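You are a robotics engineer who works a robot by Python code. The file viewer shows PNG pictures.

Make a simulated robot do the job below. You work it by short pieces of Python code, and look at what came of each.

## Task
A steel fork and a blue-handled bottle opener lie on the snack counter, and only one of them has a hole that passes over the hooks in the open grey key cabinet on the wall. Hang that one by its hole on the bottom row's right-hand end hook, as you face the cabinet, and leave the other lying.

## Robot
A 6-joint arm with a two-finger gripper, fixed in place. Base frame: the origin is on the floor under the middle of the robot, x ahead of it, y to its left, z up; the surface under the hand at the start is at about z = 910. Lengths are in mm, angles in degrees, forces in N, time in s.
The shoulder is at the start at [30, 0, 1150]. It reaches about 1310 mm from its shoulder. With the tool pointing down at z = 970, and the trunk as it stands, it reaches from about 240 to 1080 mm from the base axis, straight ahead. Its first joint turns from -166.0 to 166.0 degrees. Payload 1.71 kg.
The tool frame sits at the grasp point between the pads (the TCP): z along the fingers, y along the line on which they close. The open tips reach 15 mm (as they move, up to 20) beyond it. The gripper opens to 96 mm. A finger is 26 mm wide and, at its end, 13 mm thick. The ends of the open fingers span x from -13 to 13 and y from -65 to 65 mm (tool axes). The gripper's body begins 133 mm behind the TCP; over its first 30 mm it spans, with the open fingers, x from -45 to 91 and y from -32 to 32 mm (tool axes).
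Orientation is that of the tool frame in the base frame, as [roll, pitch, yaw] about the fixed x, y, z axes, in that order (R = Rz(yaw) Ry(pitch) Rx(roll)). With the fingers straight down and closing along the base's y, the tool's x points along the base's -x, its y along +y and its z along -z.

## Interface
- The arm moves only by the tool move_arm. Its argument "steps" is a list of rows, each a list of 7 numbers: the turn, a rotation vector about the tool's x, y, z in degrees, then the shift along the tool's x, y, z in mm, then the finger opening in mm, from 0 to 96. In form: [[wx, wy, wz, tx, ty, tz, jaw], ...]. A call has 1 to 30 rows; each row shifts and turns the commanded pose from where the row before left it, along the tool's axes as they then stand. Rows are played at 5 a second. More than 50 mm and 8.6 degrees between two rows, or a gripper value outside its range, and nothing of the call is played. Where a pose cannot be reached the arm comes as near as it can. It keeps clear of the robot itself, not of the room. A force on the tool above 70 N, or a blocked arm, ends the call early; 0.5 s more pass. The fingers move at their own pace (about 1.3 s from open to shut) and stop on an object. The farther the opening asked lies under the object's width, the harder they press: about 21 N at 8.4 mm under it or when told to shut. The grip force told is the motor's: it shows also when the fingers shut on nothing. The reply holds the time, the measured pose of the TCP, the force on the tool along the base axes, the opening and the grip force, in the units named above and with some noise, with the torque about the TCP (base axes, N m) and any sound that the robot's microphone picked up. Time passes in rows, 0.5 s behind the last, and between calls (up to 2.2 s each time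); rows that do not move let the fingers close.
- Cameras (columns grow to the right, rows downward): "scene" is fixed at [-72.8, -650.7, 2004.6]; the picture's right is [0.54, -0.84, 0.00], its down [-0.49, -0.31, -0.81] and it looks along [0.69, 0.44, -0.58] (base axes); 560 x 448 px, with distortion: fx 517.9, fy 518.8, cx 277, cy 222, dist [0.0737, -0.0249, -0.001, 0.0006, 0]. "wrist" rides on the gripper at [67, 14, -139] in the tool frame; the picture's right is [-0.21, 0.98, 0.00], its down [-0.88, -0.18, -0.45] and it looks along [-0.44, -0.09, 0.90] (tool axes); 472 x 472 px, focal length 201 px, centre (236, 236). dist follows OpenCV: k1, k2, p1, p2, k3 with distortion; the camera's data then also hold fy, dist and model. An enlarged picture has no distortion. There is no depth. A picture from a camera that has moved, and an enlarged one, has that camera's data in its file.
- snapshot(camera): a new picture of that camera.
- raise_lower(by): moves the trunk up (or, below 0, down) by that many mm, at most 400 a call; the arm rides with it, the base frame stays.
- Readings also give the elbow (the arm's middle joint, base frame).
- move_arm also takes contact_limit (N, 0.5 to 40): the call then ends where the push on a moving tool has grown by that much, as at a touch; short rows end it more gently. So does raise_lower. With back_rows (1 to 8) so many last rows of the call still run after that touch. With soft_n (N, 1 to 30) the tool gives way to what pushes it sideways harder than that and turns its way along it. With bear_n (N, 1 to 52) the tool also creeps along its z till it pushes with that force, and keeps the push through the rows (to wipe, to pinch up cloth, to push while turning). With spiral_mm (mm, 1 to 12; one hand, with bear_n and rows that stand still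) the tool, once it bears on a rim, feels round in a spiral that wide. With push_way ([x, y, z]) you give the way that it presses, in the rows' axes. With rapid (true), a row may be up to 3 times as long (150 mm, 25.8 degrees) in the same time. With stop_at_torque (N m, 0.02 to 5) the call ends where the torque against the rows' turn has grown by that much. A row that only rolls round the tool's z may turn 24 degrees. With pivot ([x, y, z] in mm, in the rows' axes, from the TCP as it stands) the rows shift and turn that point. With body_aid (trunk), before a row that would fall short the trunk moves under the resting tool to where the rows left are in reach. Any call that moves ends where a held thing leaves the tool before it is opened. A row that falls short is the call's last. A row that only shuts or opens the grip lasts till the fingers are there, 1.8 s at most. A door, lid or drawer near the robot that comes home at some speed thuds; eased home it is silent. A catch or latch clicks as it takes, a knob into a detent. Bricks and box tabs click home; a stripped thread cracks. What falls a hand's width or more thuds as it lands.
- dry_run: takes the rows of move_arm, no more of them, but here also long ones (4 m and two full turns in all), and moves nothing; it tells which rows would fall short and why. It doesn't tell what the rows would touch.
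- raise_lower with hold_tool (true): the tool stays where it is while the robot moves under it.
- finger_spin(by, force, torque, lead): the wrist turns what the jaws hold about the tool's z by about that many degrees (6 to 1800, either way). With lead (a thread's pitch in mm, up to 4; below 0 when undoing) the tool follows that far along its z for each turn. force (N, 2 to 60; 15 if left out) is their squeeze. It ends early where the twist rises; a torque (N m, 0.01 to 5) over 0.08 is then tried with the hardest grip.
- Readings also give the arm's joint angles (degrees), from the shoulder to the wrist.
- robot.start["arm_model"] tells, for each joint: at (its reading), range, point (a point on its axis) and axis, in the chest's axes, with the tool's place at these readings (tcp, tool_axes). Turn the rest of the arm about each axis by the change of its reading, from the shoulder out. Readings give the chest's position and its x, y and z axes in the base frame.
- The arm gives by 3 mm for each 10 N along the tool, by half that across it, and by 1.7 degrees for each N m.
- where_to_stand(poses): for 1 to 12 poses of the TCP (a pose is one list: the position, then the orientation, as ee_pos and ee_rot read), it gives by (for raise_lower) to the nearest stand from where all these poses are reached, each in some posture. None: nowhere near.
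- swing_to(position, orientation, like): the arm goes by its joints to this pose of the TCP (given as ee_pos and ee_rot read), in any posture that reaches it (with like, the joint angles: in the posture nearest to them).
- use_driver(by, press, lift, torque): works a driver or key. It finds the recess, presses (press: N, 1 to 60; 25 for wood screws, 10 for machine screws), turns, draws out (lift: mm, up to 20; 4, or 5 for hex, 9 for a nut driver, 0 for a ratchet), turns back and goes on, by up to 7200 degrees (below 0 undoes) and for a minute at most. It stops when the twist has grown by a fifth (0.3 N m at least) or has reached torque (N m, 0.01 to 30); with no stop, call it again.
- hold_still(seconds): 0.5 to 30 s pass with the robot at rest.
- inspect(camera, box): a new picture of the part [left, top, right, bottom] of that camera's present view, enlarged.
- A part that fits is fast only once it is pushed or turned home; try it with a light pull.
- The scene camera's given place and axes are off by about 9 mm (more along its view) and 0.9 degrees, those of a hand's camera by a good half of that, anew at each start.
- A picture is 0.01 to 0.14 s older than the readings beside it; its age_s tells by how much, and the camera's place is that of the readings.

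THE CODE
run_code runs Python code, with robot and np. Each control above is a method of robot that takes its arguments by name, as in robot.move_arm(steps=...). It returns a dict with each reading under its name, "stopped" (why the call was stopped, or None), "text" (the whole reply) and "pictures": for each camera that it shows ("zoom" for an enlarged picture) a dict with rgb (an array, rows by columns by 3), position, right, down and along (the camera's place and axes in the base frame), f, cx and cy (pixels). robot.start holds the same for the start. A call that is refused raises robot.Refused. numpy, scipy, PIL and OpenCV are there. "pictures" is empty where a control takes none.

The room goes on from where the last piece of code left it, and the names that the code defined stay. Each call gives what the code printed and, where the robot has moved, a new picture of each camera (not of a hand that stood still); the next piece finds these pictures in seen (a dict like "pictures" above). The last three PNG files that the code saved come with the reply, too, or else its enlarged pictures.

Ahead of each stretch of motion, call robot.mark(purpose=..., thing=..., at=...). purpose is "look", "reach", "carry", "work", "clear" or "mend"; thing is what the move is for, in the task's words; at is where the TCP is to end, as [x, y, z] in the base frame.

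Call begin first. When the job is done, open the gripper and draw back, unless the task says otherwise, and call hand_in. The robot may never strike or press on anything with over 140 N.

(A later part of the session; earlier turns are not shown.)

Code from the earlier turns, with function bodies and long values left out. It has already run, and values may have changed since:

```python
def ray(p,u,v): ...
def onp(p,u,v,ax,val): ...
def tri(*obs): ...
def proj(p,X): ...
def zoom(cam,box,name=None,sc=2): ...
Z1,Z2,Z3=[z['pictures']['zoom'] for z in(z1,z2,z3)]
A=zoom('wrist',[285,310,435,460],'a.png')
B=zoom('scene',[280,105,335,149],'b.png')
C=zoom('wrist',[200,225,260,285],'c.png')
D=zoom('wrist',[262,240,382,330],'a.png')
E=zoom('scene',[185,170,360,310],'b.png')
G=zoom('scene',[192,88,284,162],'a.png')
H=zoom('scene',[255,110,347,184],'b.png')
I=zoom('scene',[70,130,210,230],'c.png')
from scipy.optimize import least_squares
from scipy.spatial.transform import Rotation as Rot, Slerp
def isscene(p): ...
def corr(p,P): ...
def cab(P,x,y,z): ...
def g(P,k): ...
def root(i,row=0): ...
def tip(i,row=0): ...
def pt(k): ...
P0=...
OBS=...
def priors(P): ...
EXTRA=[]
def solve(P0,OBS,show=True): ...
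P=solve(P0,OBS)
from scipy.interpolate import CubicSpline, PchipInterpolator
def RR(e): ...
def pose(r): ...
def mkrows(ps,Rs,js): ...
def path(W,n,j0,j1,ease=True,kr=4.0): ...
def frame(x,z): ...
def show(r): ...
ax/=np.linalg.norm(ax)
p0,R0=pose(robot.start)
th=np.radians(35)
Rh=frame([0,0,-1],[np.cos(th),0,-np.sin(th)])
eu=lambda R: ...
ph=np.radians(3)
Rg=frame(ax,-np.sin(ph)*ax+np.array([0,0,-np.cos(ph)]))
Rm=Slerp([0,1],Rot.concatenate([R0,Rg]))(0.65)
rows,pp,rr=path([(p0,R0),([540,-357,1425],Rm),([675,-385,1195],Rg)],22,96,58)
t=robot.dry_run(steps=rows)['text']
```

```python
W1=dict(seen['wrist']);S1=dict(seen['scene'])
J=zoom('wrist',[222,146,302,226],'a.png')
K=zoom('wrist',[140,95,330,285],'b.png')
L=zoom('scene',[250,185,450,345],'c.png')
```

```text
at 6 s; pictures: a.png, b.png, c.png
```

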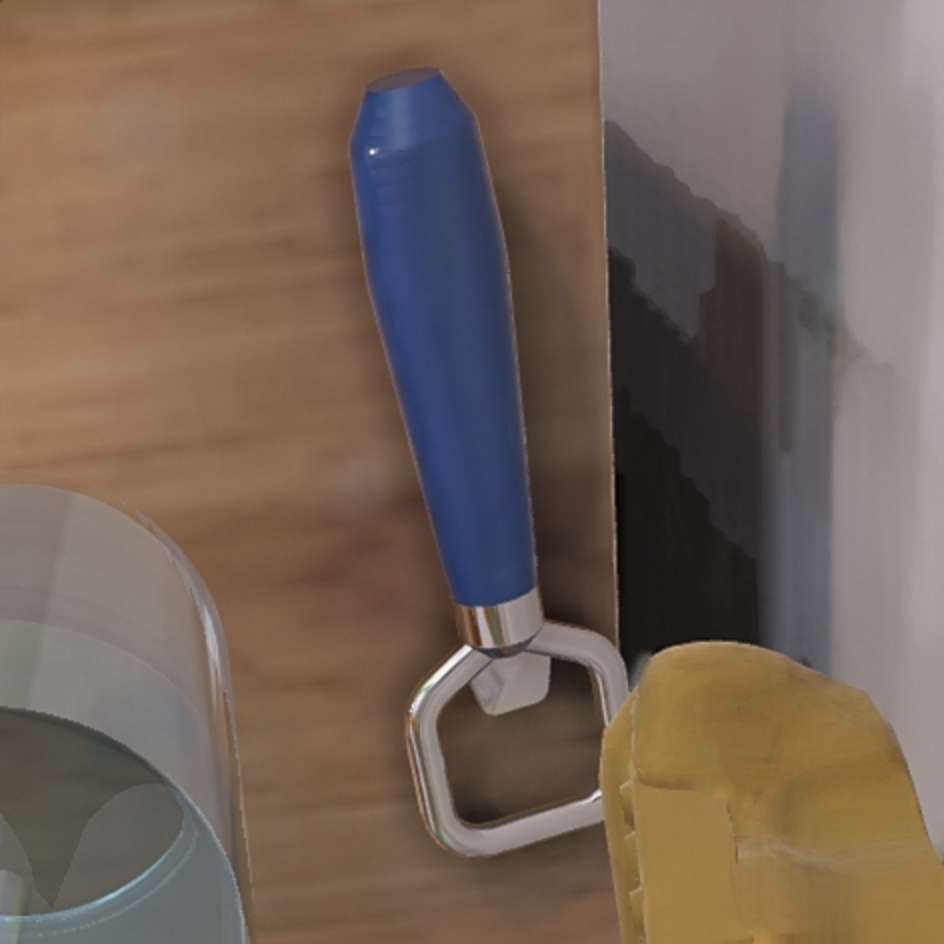

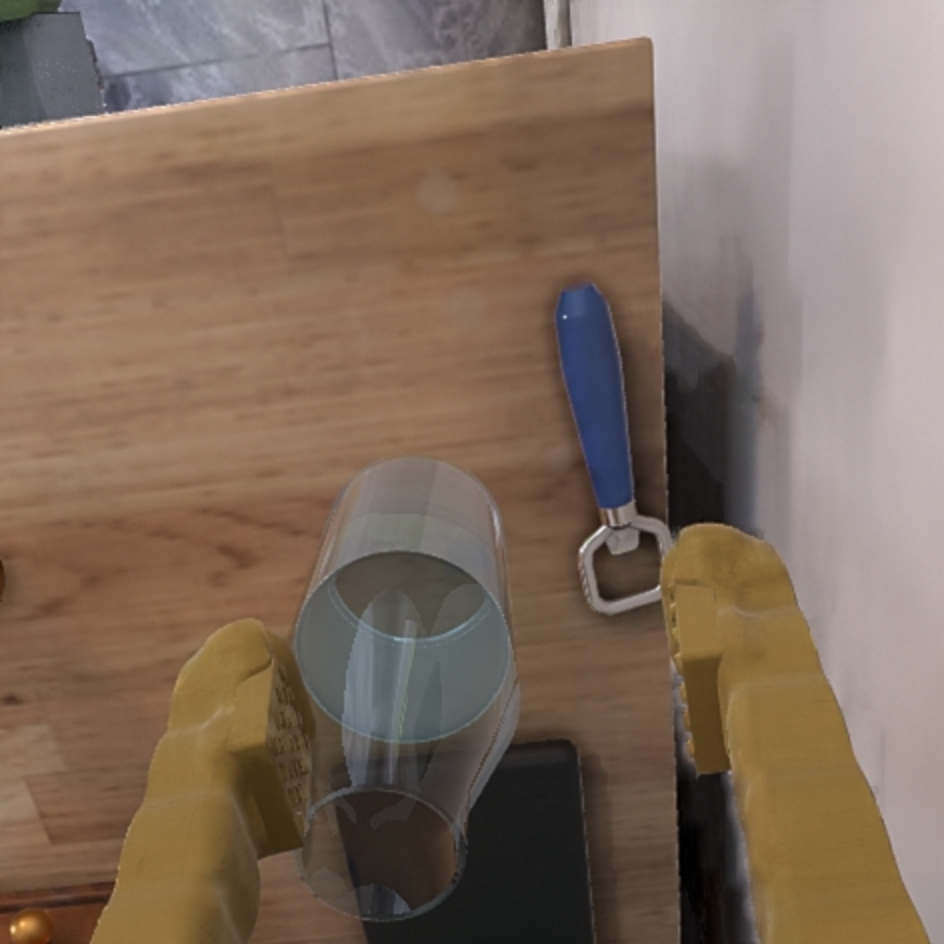

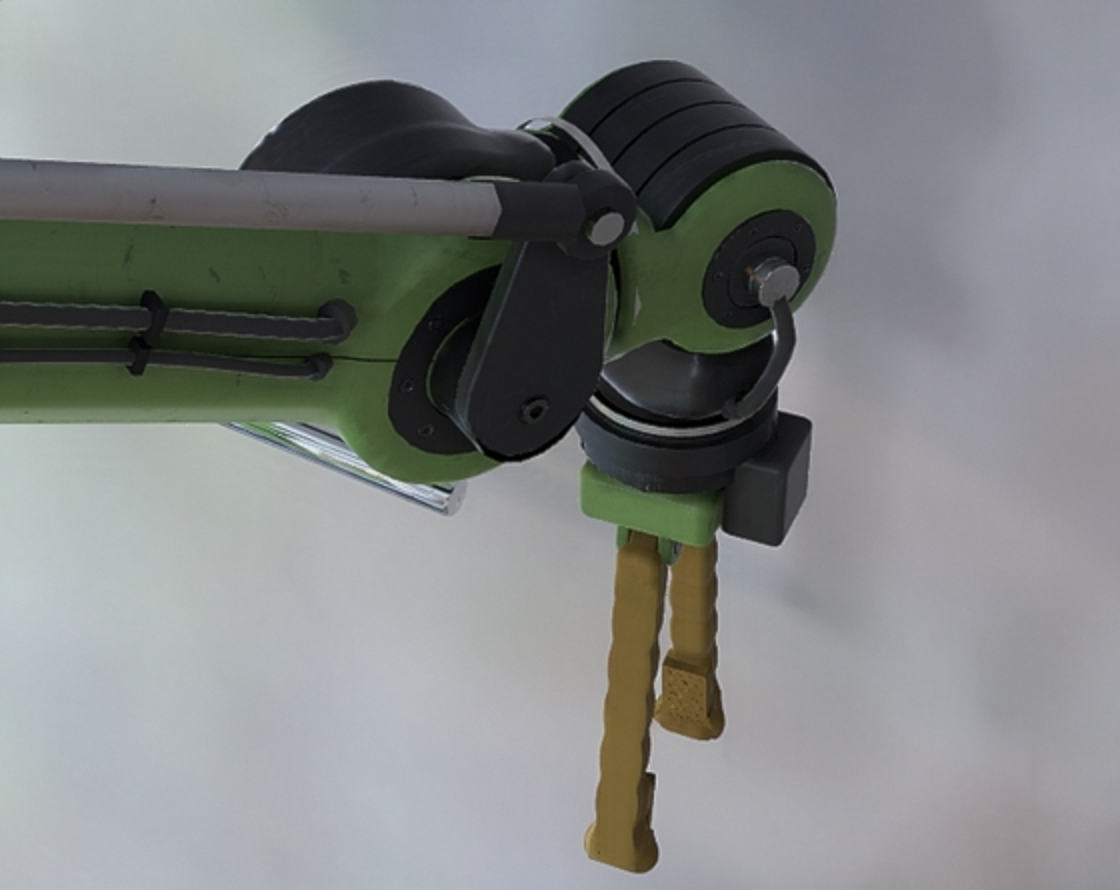

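```python
OBS=[o for o in OBS if not(o[0] is C and o[1]==670) and not(o[0] is Z3 and o[1]==171)]
OBS+=[(K,651,38,pt('corner'),3),(K,383,852,pt('mouth'),3),(K,403,645,pt('water'),5),(J,404,81,pt('hend'),3),(C,668,405,pt('hend'),5),(Z3,173,193,pt('hend'),4),
(C,744,241,pt('sp1'),3),(K,437,191,pt('sp1'),3),(Z3,77,233,pt('sp1'),2),(C,629,279,pt('sp2'),4),(J,141,128,pt('sp2'),6),(Z3,146,260,pt('sp2'),2),
(L,656,780,lambda P:np.array([672.6,-384.9,1195.1-9]),10)]
P0=dict(P);P0['sp1']=[685,-345,910];P0['sp2']=[685,-375,910]
EXTRA+=[lambda P:(P['sp1'][2]-P['corner'][2])/.5,lambda P:(P['sp2'][2]-P['corner'][2])/.5]
P=solve(P0,OBS)
print(tip(5)(P))
Lc=corr(L,P)
for uv in [(535,410),(778,278),(455,372),(760,268)]:print(uv,onp(Lc,*uv,2,1447))
zt=P['corner'][2]
Jc=corr(J,P)
for n,uv,h in [('end',(404,81),10),('w1L',(350,150),10),('w1R',(478,125),10),('w2L',(368,275),9),('w2R',(507,245),9),('nL',(456,604),7),('nR',(539,586),7),('ringL',(406,730),4),('ringR',(627,670),4),('top',(540,841),3),('topin',(533,812),3),('inL',(438,728),4),('inR',(597,680),4),('tongue',(516,707),5)]:
    print(n,onp(Jc,*uv,2,zt+h))
```

```text
st [ 3.14 -3.46  8.34] +- [3.26 2.87 3.3 ]
sr [-0.17 -0.78  0.22] +- [0.15 0.21 0.18]
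wt [-0.66  0.1   2.06] +- [1.98 2.09 2.92]
wr [-0.22 -0.1   0.39] +- [0.13 0.14 0.22]
O [ 729.89 -216.54 1452.08] +- [3.43 2.22 3.16]
yaw [0.16] +- [0.33]
W [298.82] +- [1.79]
t [11.83] +- [0.26]
Di [53.29] +- [0.88]
D [70.19] +- [0.96]
Dr [48.27] +- [2.23]
Dt [22.93] +- [2.14]
y5 [45.02] +- [1.28]
pitch [52.52] +- [0.35]
zr [95.35] +- [1.3]
zt [84.28] +- [1.29]
row [109.98] +- [0.73]
corner [ 749.12 -288.52  910.18] +- [2.2  2.04 3.37]
mouth [ 641.08 -457.53 1135.02] +- [1.48 1.35 2.57]
hend [ 716.89 -364.85  924.5 ] +- [1.88 1.73 4.38]
water [ 641.4  -457.78 1024.24] +- [1.73 1.47 3.2 ]
railR [ 735.25 -261.39 1224.07] +- [4.32 2.36 4.66]
railL [ 734.28  130.75 1224.  ] +- [5.14 4.58 4.73]
sp1 [ 668.69 -327.08  910.25] +- [1.87 1.78 3.38]
sp2 [ 674.58 -368.89  910.21] +- [1.79 1.69 3.38]
cost 11.225099591593889 [0.7 0.8 0.7 0.6 0.7 0.6 0.2 0.6 0.4 0.2 0.1 0.7 0.4 0.9 0.6 0.4 0.6 0.3
 0.1 0.1 0.1 0.5 0.2 0.1 0.2 0.3 0.3 0.2 0.1 0.1 0.5 0.4 0.6 0.6 0.6 0.5
 0.9 0.3 0.4 0.6 0.5 0.4 0.4 0.6 0.5 0.4 0.5 0.  0.5 0.6 0.5 0.3 0.8 0.1
 0.3 0.4 0.6]
[ 752.698 -171.456 1536.354]
(535, 410) [ 553.594 -373.152 1447.   ]
(778, 278) [ 653.082 -408.122 1447.   ]
(455, 372) [ 556.711 -344.407 1447.   ]
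(760, 268) [ 654.934 -401.191 1447.   ]
end [ 717.305 -365.47   920.179]
w1L [ 707.817 -374.845  920.179]
w1R [ 728.753 -373.585  920.179]
w2L [ 709.243 -395.09   919.179]
w2R [ 732.619 -393.131  919.179]
nL [ 720.61  -454.812  917.179]
nR [ 735.638 -453.331  917.179]
ringL [ 710.145 -479.121  914.179]
ringR [ 751.489 -472.486  914.179]
top [ 734.171 -505.51   913.179]
topin [ 733.104 -499.272  913.179]
inL [ 716.108 -479.479  914.179]
inR [ 745.924 -473.74   914.179]
tongue [ 730.661 -476.745  915.179]
at 6 s; pictures: none, as the robot has not moved
```

```python
ax=np.array([-0.122,1,0.]);ax/=np.linalg.norm(ax)
Rg=frame(ax,-np.sin(ph)*ax+np.array([0,0,-np.cos(ph)]))
Pg=np.array([721.7,-401,932.])
pre=Pg-Rg.apply([0,0,45])
rows,pp,rr=path([(np.array([675,-385,1195.]),rr[-1]),([713,-393,1095],Rg),(pre,Rg)],10,58,46)
robot.mark(purpose='reach',thing='blue-handled bottle opener',at=list(map(float,Pg)))
r2=robot.move_arm(steps=rows);show(r2);print(pre,eu(Rg))
W2=dict(robot.snapshot(camera='wrist')['pictures']['wrist'])
M=zoom('wrist',[160,150,340,330],'a.png')
N=zoom('wrist',[130,20,310,200],'b.png')
```

```text
max row 0.4 27.2
{'stopped': None, 't': 7.9, 'ee_pos': [719.4, -397.2, 976.3], 'ee_rot': [-179.9, 3.1, 97.0], 'ft_force': [0.6, 0.6, -0.7], 'ft_torque': [-0.03, -0.01, 0.03], 'grip_width': 46.9, 'gripper_force': 0.1, 'joint angles': [29.9, 39.4, 0.0, 129.8, -2.1, 87.4, 53.2]}
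[ 721.415 -398.662  976.938] [-179.99999999999997, 3.0000000000000044, 96.95571141095063]
at 8 s; pictures: scene, wrist, a.png, b.png
```

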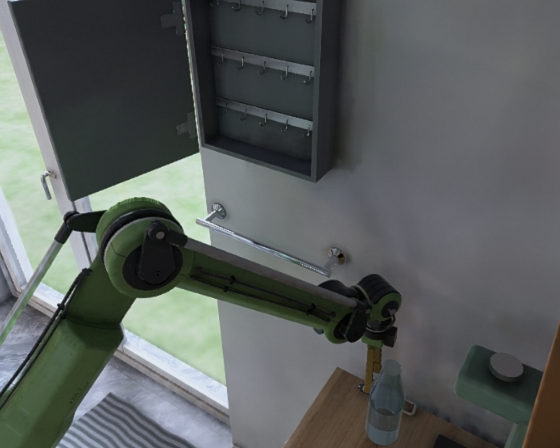

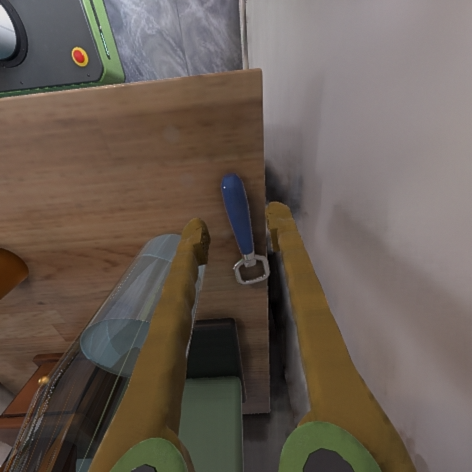

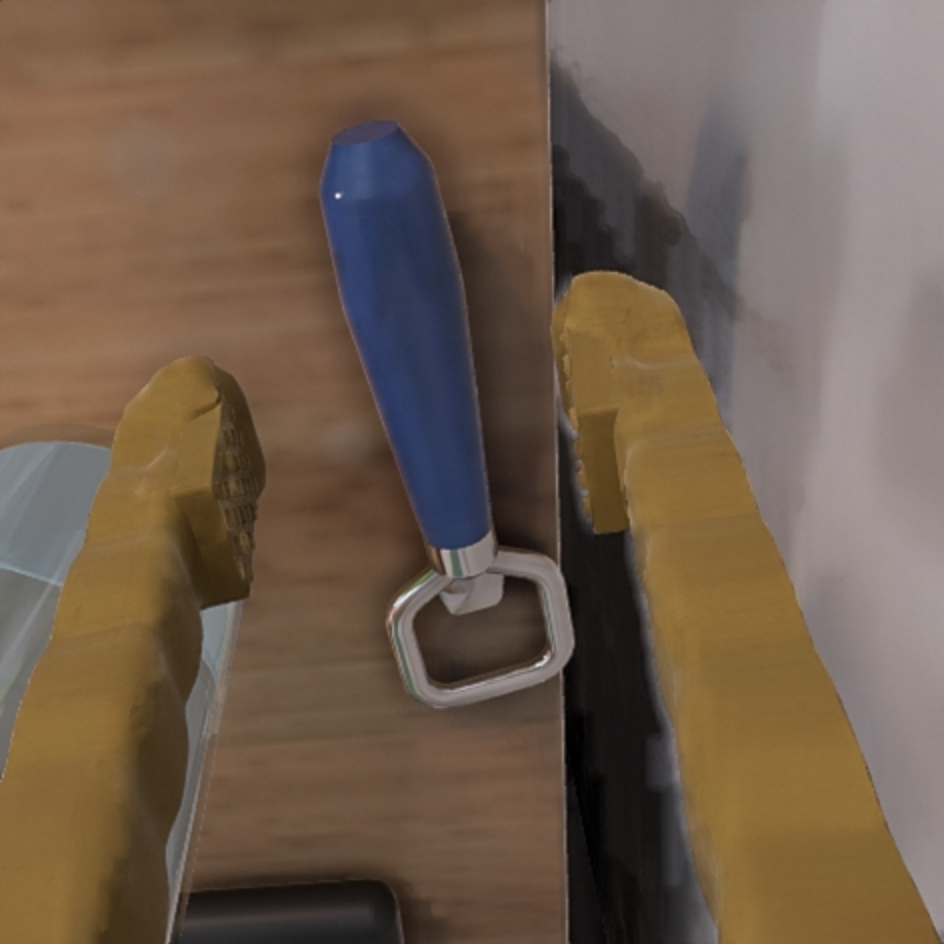

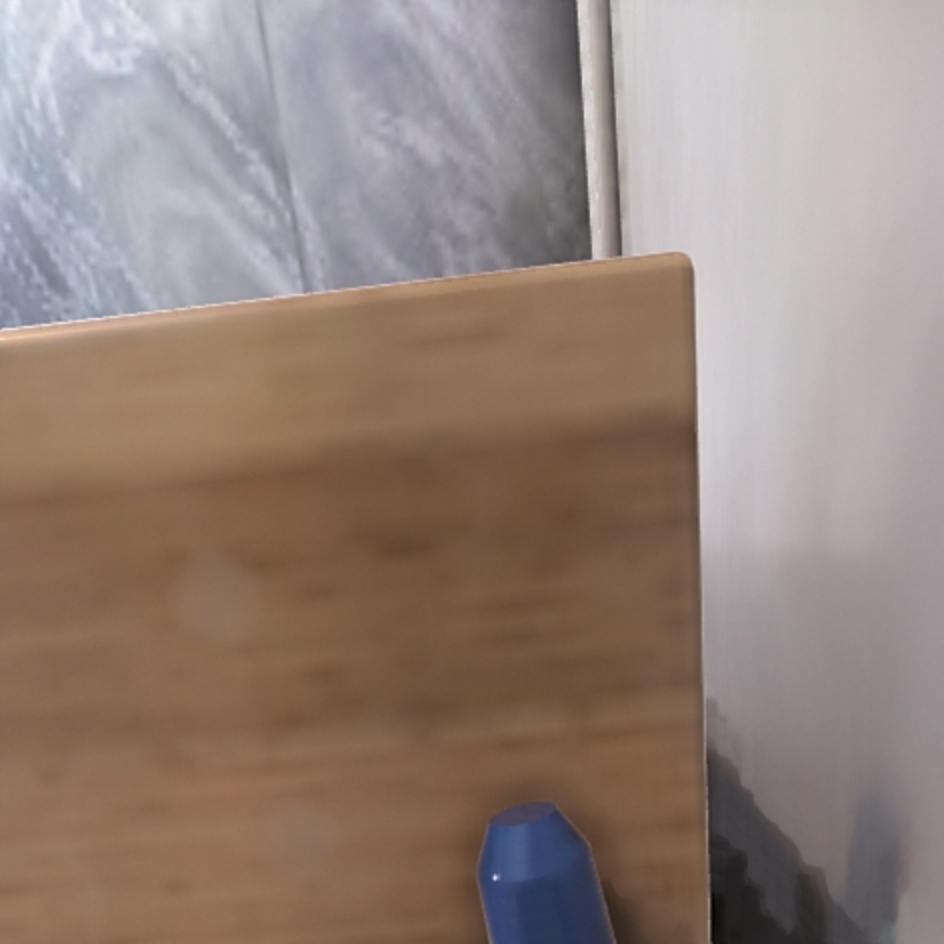

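```python
OBS+=[(N,693,250,pt('corner'),4),(N,218,600,pt('sp1'),5),(N,298,840,pt('sp2'),6),(M,365,133,pt('hend'),3),
(J,536,826,pt('top'),4),(M,500,681,pt('top'),3),(Z3,402,285,pt('top'),3),(J,516,707,pt('tng'),3),(M,476,609,pt('tng'),3)]
P0=dict(P);P0['top']=[733,-502,913];P0['tng']=[730,-476,915]
P=solve(P0,OBS)
print(tip(5)(P))
zt=P['corner'][2];Mc=corr(M,P);p2,R2=pose(r2)
for n,uv,h in [('end',(365,133),12),('w1L',(320,188),12),('w1R',(433,163),12),('w2L',(341,300),11.5),('w2R',(463,275),11.5),('nL',(425,546),7.5),('nR',(494,530),7.5),('ringL',(387,618),5),('ringR',(567,575),5),('top',(503,693),3),('topin',(497,669),3),('inL',(412,622),5),('inR',(540,588),5),('tongue',(476,609),5)]:
    X=onp(Mc,*uv,2,zt+h);print(n,X,R2.inv().apply(X-p2))
for X in [(0,-23.4,15),(0,23.4,15),(0,0,15),(13,-23.4,-15),(-13,-23.4,-15),(13,23.4,-15),(-13,23.4,-15)]:print(X,proj(Mc,p2+R2.apply(X)))
Bc=corr(B,P);y5=tip(5)(P)[1]
for uv in [(607,415),(588,437),(583,575),(570,615),(545,638),(515,655),(471,616)]:print(uv,onp(Bc,*uv,1,y5))
```

```text
st [ 2.52 -3.34  7.68] +- [3.07 2.8  2.44]
sr [-0.16 -0.77  0.27] +- [0.13 0.2  0.16]
wt [-1.75  0.11  1.68] +- [1.5  1.78 2.5 ]
wr [-0.18 -0.03  0.4 ] +- [0.09 0.11 0.2 ]
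O [ 728.77 -216.85 1452.78] +- [3.09 2.1  2.98]
yaw [0.06] +- [0.29]
W [298.86] +- [1.48]
t [11.82] +- [0.26]
Di [53.24] +- [0.86]
D [70.09] +- [0.94]
Dr [47.84] +- [2.14]
Dt [22.53] +- [2.07]
y5 [44.73] +- [1.22]
pitch [52.51] +- [0.3]
zr [95.53] +- [1.24]
zt [84.46] +- [1.24]
row [109.84] +- [0.64]
corner [ 749.12 -287.96  910.07] +- [1.55 1.72 2.73]
mouth [ 640.36 -457.28 1135.13] +- [1.15 1.28 2.51]
hend [ 716.23 -364.3   924.87] +- [1.32 1.56 3.41]
water [ 640.76 -457.47 1024.21] +- [1.46 1.37 3.03]
railR [ 734.55 -261.31 1224.4 ] +- [4.16 2.28 4.61]
railL [ 734.02  131.08 1224.33] +- [4.87 4.16 4.67]
sp1 [ 668.07 -326.82  910.18] +- [1.33 1.46 2.74]
sp2 [ 673.69 -368.38  910.18] +- [1.3  1.45 2.75]
top [ 733.82 -500.81  914.98] +- [1.25 1.78 2.91]
tng [ 729.82 -475.16  918.24] +- [1.26 2.17 3.71]
cost 14.285476841710553 [0.7 0.8 0.7 0.6 0.8 0.6 0.2 0.6 0.5 0.2 0.2 0.8 0.4 0.8 0.6 0.2 0.6 0.3
 0.1 0.1 0.1 0.5 0.2 0.1 0.2 0.3 0.3 0.3 0.2 0.1 0.5 0.4 0.5 0.7 1.  0.6
 0.9 0.3 0.4 0.5 0.4 0.4 0.3 0.7 0.1 0.3 0.5 0.3 0.4 0.7 0.3 0.4 0.9 0.1
 0.1 0.6 0.7 0.6 0.4 0.8 0.3 1.2 0.9 0.7 0.1 0.1]
[ 751.253 -172.092 1537.246]
end [ 715.941 -364.84   922.075] [35.425  0.601 52.385]
w1L [ 706.825 -373.771  922.075] [27.683 -9.534 52.822]
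w1R [ 727.461 -371.206  922.075] [27.714 11.261 52.784]
w2L [ 708.023 -395.68   921.575] [  5.85  -11.012  54.508]
w2R [ 731.542 -392.889  921.575] [ 5.754 12.672 54.472]
nL [ 719.439 -456.894  917.575] [-55.992  -7.128  61.856]
nR [ 734.94  -454.133  917.575] [-55.141   8.594  61.783]
ringL [ 708.889 -478.213  915.075] [-75.702 -20.192  65.45 ]
ringR [ 751.223 -469.93   915.075] [-72.644  22.836  65.209]
top [ 735.187 -506.204  913.075] [-106.535    2.505   69.083]
topin [ 734.048 -498.257  913.075] [-98.521   2.343  68.65 ]
inL [ 714.634 -479.991  915.075] [-78.163 -14.706  65.574]
inR [ 744.948 -473.03   915.075] [-74.952  16.23   65.346]
tongue [ 729.865 -477.653  915.075] [-77.699   0.696  65.522]
(0, -23.4, 15) [263.351 428.209]
(0, 23.4, 15) [551.275 370.841]
(0, 0, 15) [405.447 399.897]
(13, -23.4, -15) [210.727 438.84 ]
(-13, -23.4, -15) [264.175 600.824]
(13, 23.4, -15) [567.296 367.8  ]
(-13, 23.4, -15) [594.222 540.265]
(607, 415) [ 776.873 -172.092 1548.408]
(588, 437) [ 773.183 -172.092 1547.518]
(583, 575) [ 772.904 -172.092 1532.642]
(570, 615) [ 770.495 -172.092 1529.261]
(545, 638) [ 765.598 -172.092 1528.794]
(515, 655) [ 759.712 -172.092 1529.418]
(471, 616) [ 750.925 -172.092 1537.354]
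at 8 s; pictures: none, as the robot has not moved
```

```python
rows=[[0,0,0,-0.3,0.3,16,46],[0,0,0,-0.3,0.3,16,46],[0,0,0,0,0.2,8,46],[0,0,0,0,0,4,46]]
r3=robot.move_arm(steps=rows,contact_limit=6);show(r3)
if not r3['stopped']:
    r4=robot.move_arm(steps=[[0,0,0,0,0,0,0]]);show(r4)
O1=zoom('wrist',[160,150,340,330],'a.png')
```

```text
{'stopped': None, 't': 10.2, 'ee_pos': [722.0, -400.6, 933.1], 'ee_rot': [-179.9, 3.1, 97.0], 'ft_force': [-0.2, -0.5, 0.3], 'ft_torque': [0.04, 0.0, -0.01], 'grip_width': 46.9, 'gripper_force': 0.0, 'joint angles': [29.9, 43.2, 0.0, 133.6, -2.1, 87.4, 53.1]}
{'stopped': None, 't': 11.1, 'ee_pos': [722.4, -400.4, 933.6], 'ee_rot': [179.9, 3.0, 97.0], 'ft_force': [0.1, 0.8, 0.2], 'ft_torque': [0.01, -0.02, 0.03], 'grip_width': 23.0, 'gripper_force': 20.9, 'joint angles': [30.0, 43.2, 0.0, 133.5, -1.9, 87.4, 53.1]}
at 11 s; pictures: scene, wrist, a.png
```

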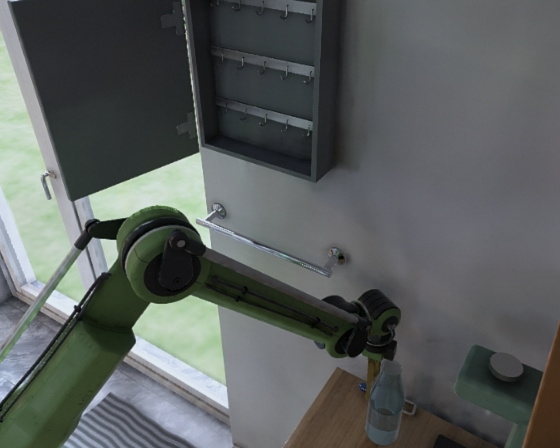

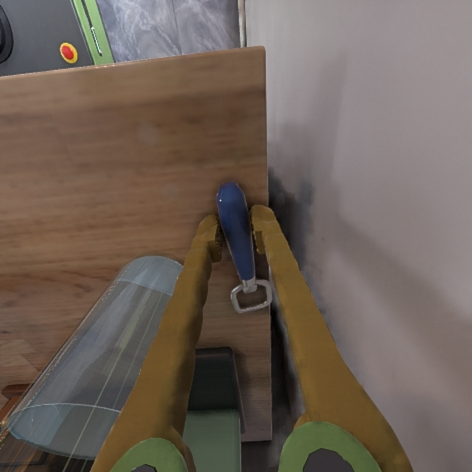

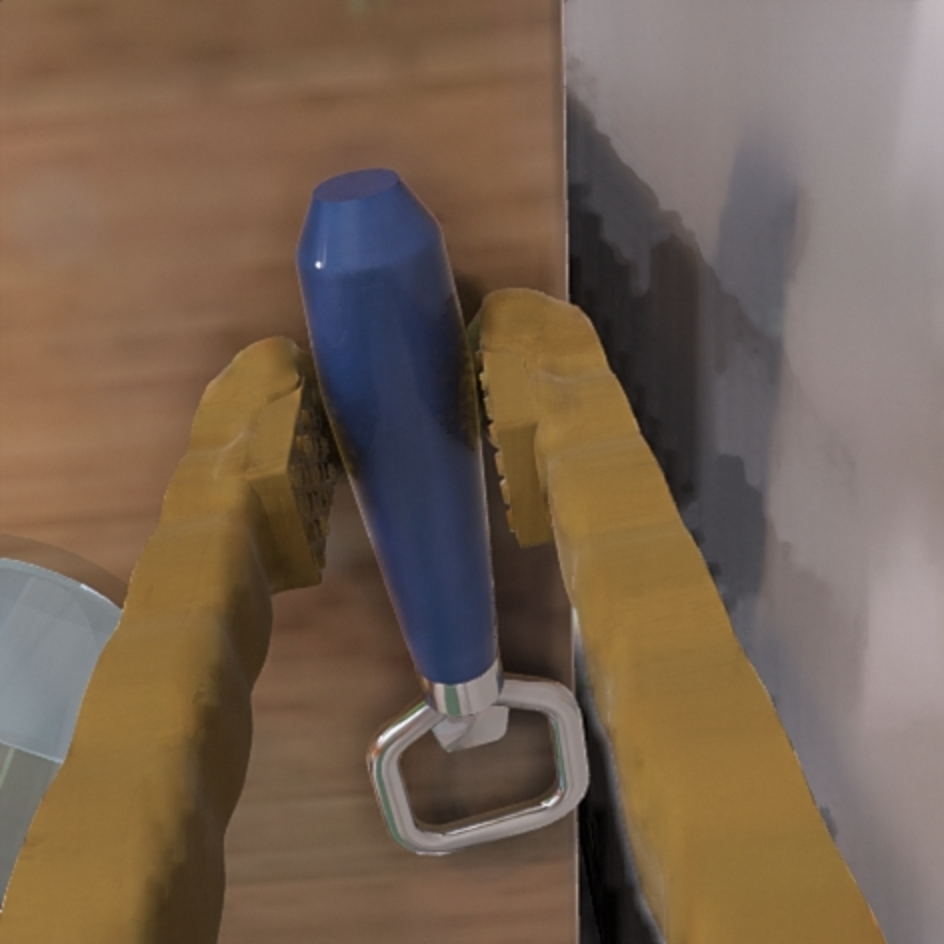

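```python
p4,R4=pose(r4)
bar=np.array([-99,1.5,23.]);phe=7.5
def Rhang(theta):
    a=np.radians(theta-phe);return frame([0,0,-1],[np.cos(a),0,-np.sin(a)])
Rh=Rhang(38);Pa=np.array([703,-172,1508])-Rh.apply(bar)
sl=Slerp([0,1],Rot.concatenate([R4,Rh]))
Wp=[(p4,R4),([722,-399,1040],R4),([716,-393,1165],R4),([650,-320,1310],sl(0.42)),(Pa,Rh)]
rows,pp,rr=path(Wp,28,0,0)
print(robot.dry_run(steps=rows)['text'],Pa)
def boxd(X,lo,hi):return np.linalg.norm(np.maximum(0,np.maximum(np.array(lo)-X,X-np.array(hi))),axis=1).min()
pts=np.array([[-103,y,24] for y in(-21,0,23)]+[[-72,y,22] for y in(-21,23)]+[[38,0,10],[0,25,20],[0,-25,20]]+[[x,y,z] for x in(-45,91) for y in(-32,32) for z in(-133,-163)])
obst={'bottle':([602,-496,910],[679,-419,1136]),'rail':([724,-262,1200],[800,131,1250]),'cab':([728,-217,1452],[800,83,1900]),'wall':([798,-999,0],[900,999,2500])}
for p,R in zip(pp,rr):
    X=p+R.apply(pts);print(p.round(0),{k:round(boxd(X,*v)) for k,v in obst.items()})
```

```text
max row 6.2 34.9
every row is in reach [ 632.936 -173.5   1434.372]
[ 722. -400.  934.] {'bottle': 16, 'rail': 114, 'cab': 369, 'wall': 39}
[ 722. -400.  940.] {'bottle': 16, 'rail': 108, 'cab': 363, 'wall': 39}
[ 722. -400.  952.] {'bottle': 16, 'rail': 97, 'cab': 351, 'wall': 39}
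[ 722. -400.  970.] {'bottle': 16, 'rail': 80, 'cab': 334, 'wall': 39}
[ 722. -400.  994.] {'bottle': 16, 'rail': 60, 'cab': 311, 'wall': 40}
[ 722. -399. 1023.] {'bottle': 24, 'rail': 40, 'cab': 282, 'wall': 40}
[ 722. -399. 1056.] {'bottle': 24, 'rail': 34, 'cab': 251, 'wall': 40}
[ 721. -398. 1091.] {'bottle': 24, 'rail': 33, 'cab': 217, 'wall': 41}
[ 719. -396. 1125.] {'bottle': 24, 'rail': 33, 'cab': 185, 'wall': 43}
[ 717. -394. 1156.] {'bottle': 25, 'rail': 46, 'cab': 157, 'wall': 45}
[ 713. -391. 1181.] {'bottle': 35, 'rail': 62, 'cab': 133, 'wall': 44}
[ 706. -385. 1204.] {'bottle': 54, 'rail': 80, 'cab': 114, 'wall': 43}
[ 695. -376. 1226.] {'bottle': 75, 'rail': 89, 'cab': 105, 'wall': 46}
[ 684. -365. 1246.] {'bottle': 96, 'rail': 88, 'cab': 109, 'wall': 51}
[ 672. -354. 1264.] {'bottle': 117, 'rail': 87, 'cab': 123, 'wall': 57}
[ 661. -341. 1282.] {'bottle': 137, 'rail': 80, 'cab': 131, 'wall': 62}
[ 653. -328. 1299.] {'bottle': 158, 'rail': 79, 'cab': 125, 'wall': 66}
[ 649. -316. 1316.] {'bottle': 177, 'rail': 83, 'cab': 120, 'wall': 66}
[ 646. -303. 1331.] {'bottle': 197, 'rail': 91, 'cab': 119, 'wall': 66}
[ 643. -289. 1347.] {'bottle': 218, 'rail': 103, 'cab': 122, 'wall': 67}
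[ 641. -274. 1362.] {'bottle': 239, 'rail': 117, 'cab': 97, 'wall': 68}
[ 638. -258. 1376.] {'bottle': 260, 'rail': 131, 'cab': 69, 'wall': 71}
[ 636. -242. 1390.] {'bottle': 281, 'rail': 145, 'cab': 39, 'wall': 74}
[ 635. -224. 1403.] {'bottle': 303, 'rail': 157, 'cab': 14, 'wall': 78}
[ 634. -208. 1414.] {'bottle': 322, 'rail': 165, 'cab': 12, 'wall': 82}
[ 633. -195. 1422.] {'bottle': 337, 'rail': 170, 'cab': 16, 'wall': 86}
[ 633. -184. 1428.] {'bottle': 348, 'rail': 174, 'cab': 19, 'wall': 89}
[ 633. -177. 1432.] {'bottle': 354, 'rail': 177, 'cab': 21, 'wall': 91}
[ 633. -174. 1434.] {'bottle': 358, 'rail': 178, 'cab': 22, 'wall': 92}
at 11 s; pictures: scene, wrist
```

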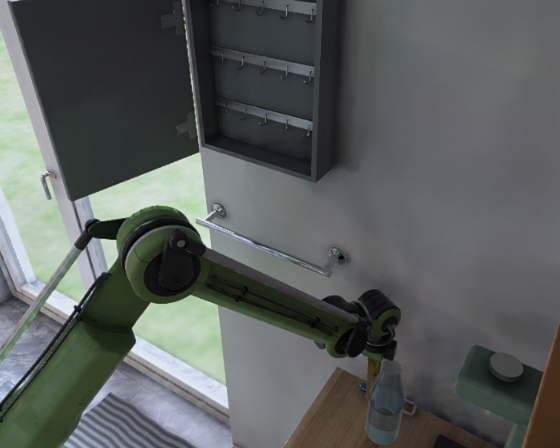

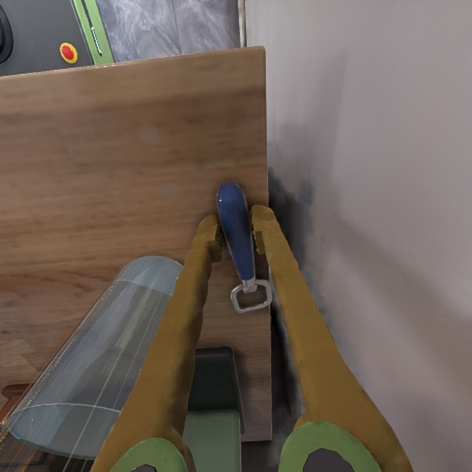

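```python
print('door edge',onp(corr(S1,P),72,200,2,1452))
Pa=np.array([692,-172,1505])-Rh.apply(bar)
Wp=[(p4,R4),([722,-399,1040],R4),([714,-393,1165],R4),([622,-320,1305],sl(0.45)),(Pa,Rh)]
rows,pp,rr=path(Wp,29,0,0)
gaps={k:round(min(boxd(p+R.apply(pts),*v) for p,R in zip(pp,rr))) for k,v in obst.items()};print(gaps)
t=robot.dry_run(steps=rows)['text'];print(t)
if 'every row' in t and gaps['cab']>24:
    robot.mark(purpose='carry',thing='blue-handled bottle opener',at=[697,-173,1455])
    r5=robot.move_arm(steps=rows);show(r5);print(Pa,eu(Rh))
    Q1=zoom('wrist',[160,150,340,330],'a.png')
    Q2=zoom('wrist',[205,265,305,365],'b.png')
    Q3=zoom('scene',[235,105,345,193],'c.png')
```

```text
door edge [ 423.998  151.332 1452.   ]
max row 5.9 34.1
{'bottle': 16, 'rail': 33, 'cab': 23, 'wall': 39}
every row is in reach
at 11 s; pictures: scene, wrist
```

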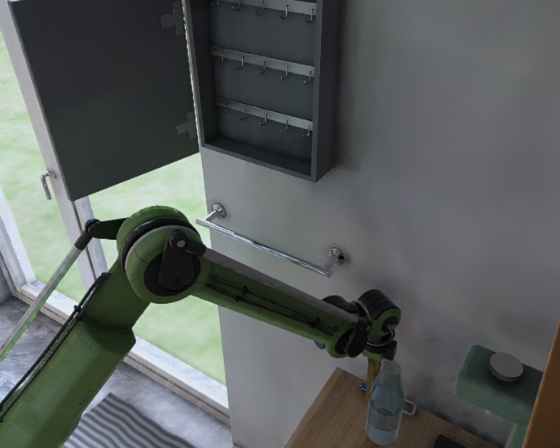

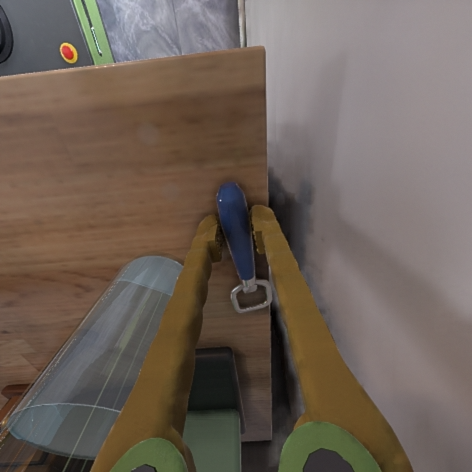

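```python
robot.mark(purpose='carry',thing='blue-handled bottle opener',at=[697,-173,1455])
r5=robot.move_arm(steps=rows);show(r5);print(Pa,eu(Rh))
Q1=zoom('wrist',[160,150,340,330],'a.png')
Q2=zoom('wrist',[205,265,305,365],'b.png')
Q3=zoom('scene',[235,105,345,193],'c.png')
```

```text
{'stopped': None, 't': 18.0, 'ee_pos': [621.1, -174.4, 1429.1], 'ee_rot': [179.8, 59.3, 179.8], 'ft_force': [0.8, 0.4, 0.8], 'ft_torque': [-0.01, -0.01, -0.02], 'grip_width': 23.0, 'gripper_force': 20.6, 'joint angles': [26.4, -19.4, 0.0, 96.8, 38.1, 39.2, -45.1]}
[ 621.936 -173.5   1431.372] [180.0, 59.500000000000014, 180.0]
at 18 s; pictures: scene, wrist, a.png, b.png, c.png
```

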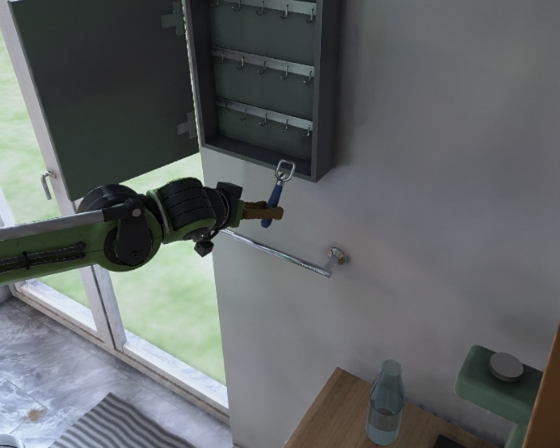

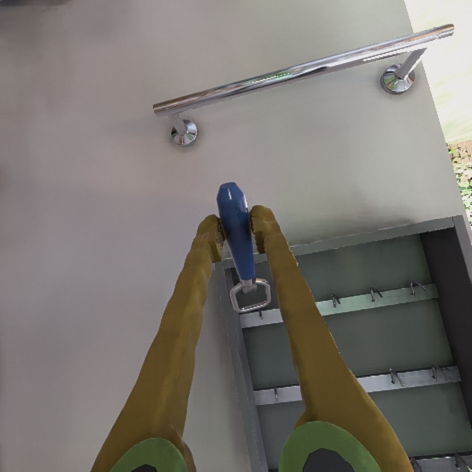

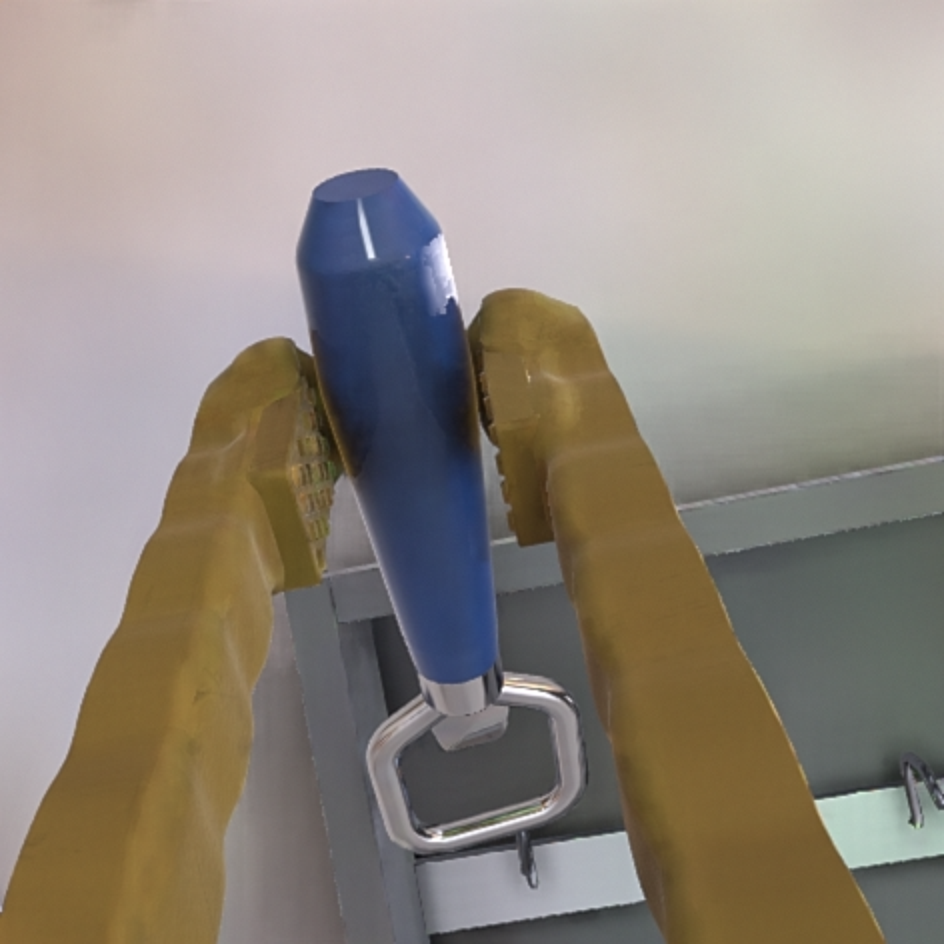

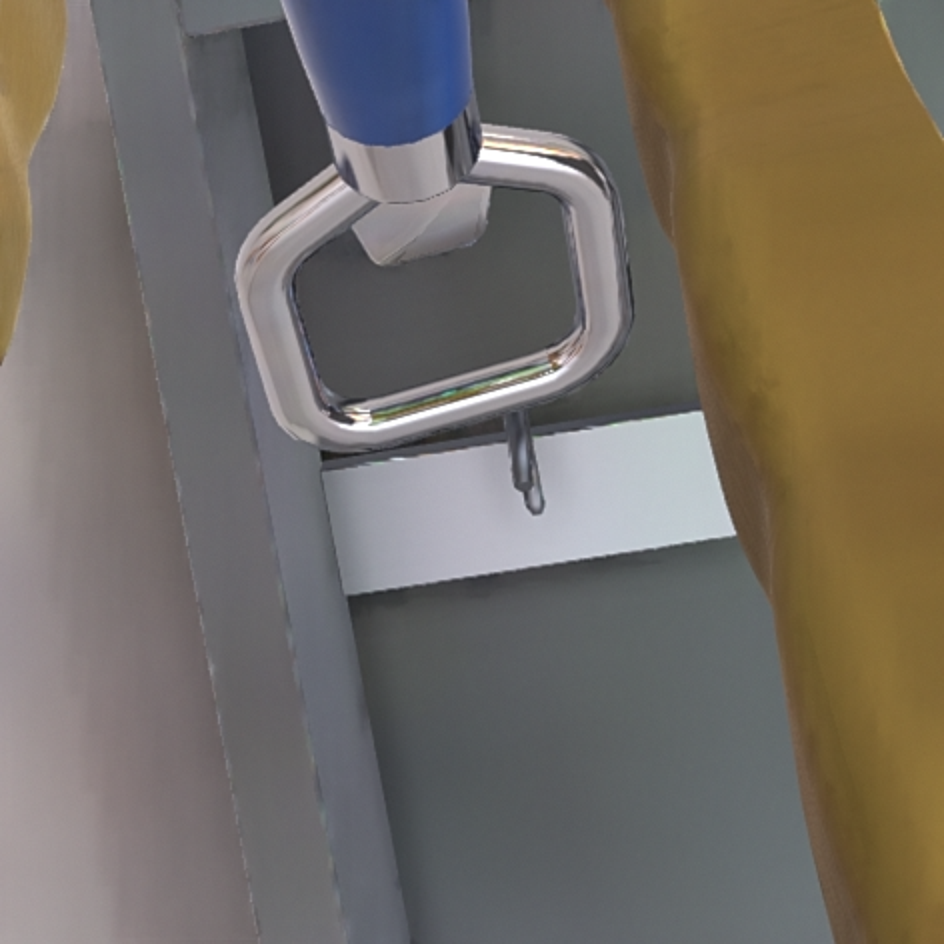

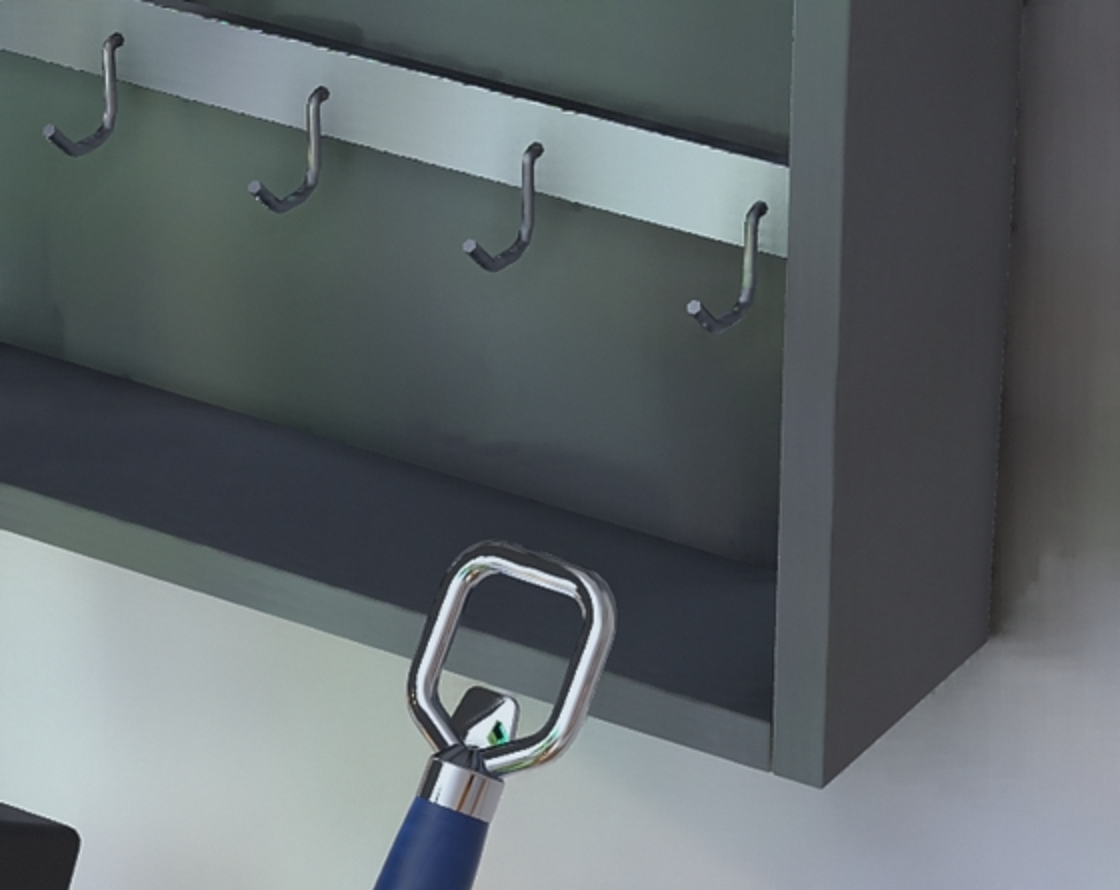

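```python
Q4=zoom('wrist',[320,240,430,350],'a.png')
Q5=zoom('scene',[225,150,330,234],'b.png')
Q6=zoom('wrist',[262,200,472,410],'c.png')
```

```text
at 18 s; pictures: a.png, b.png, c.png
```

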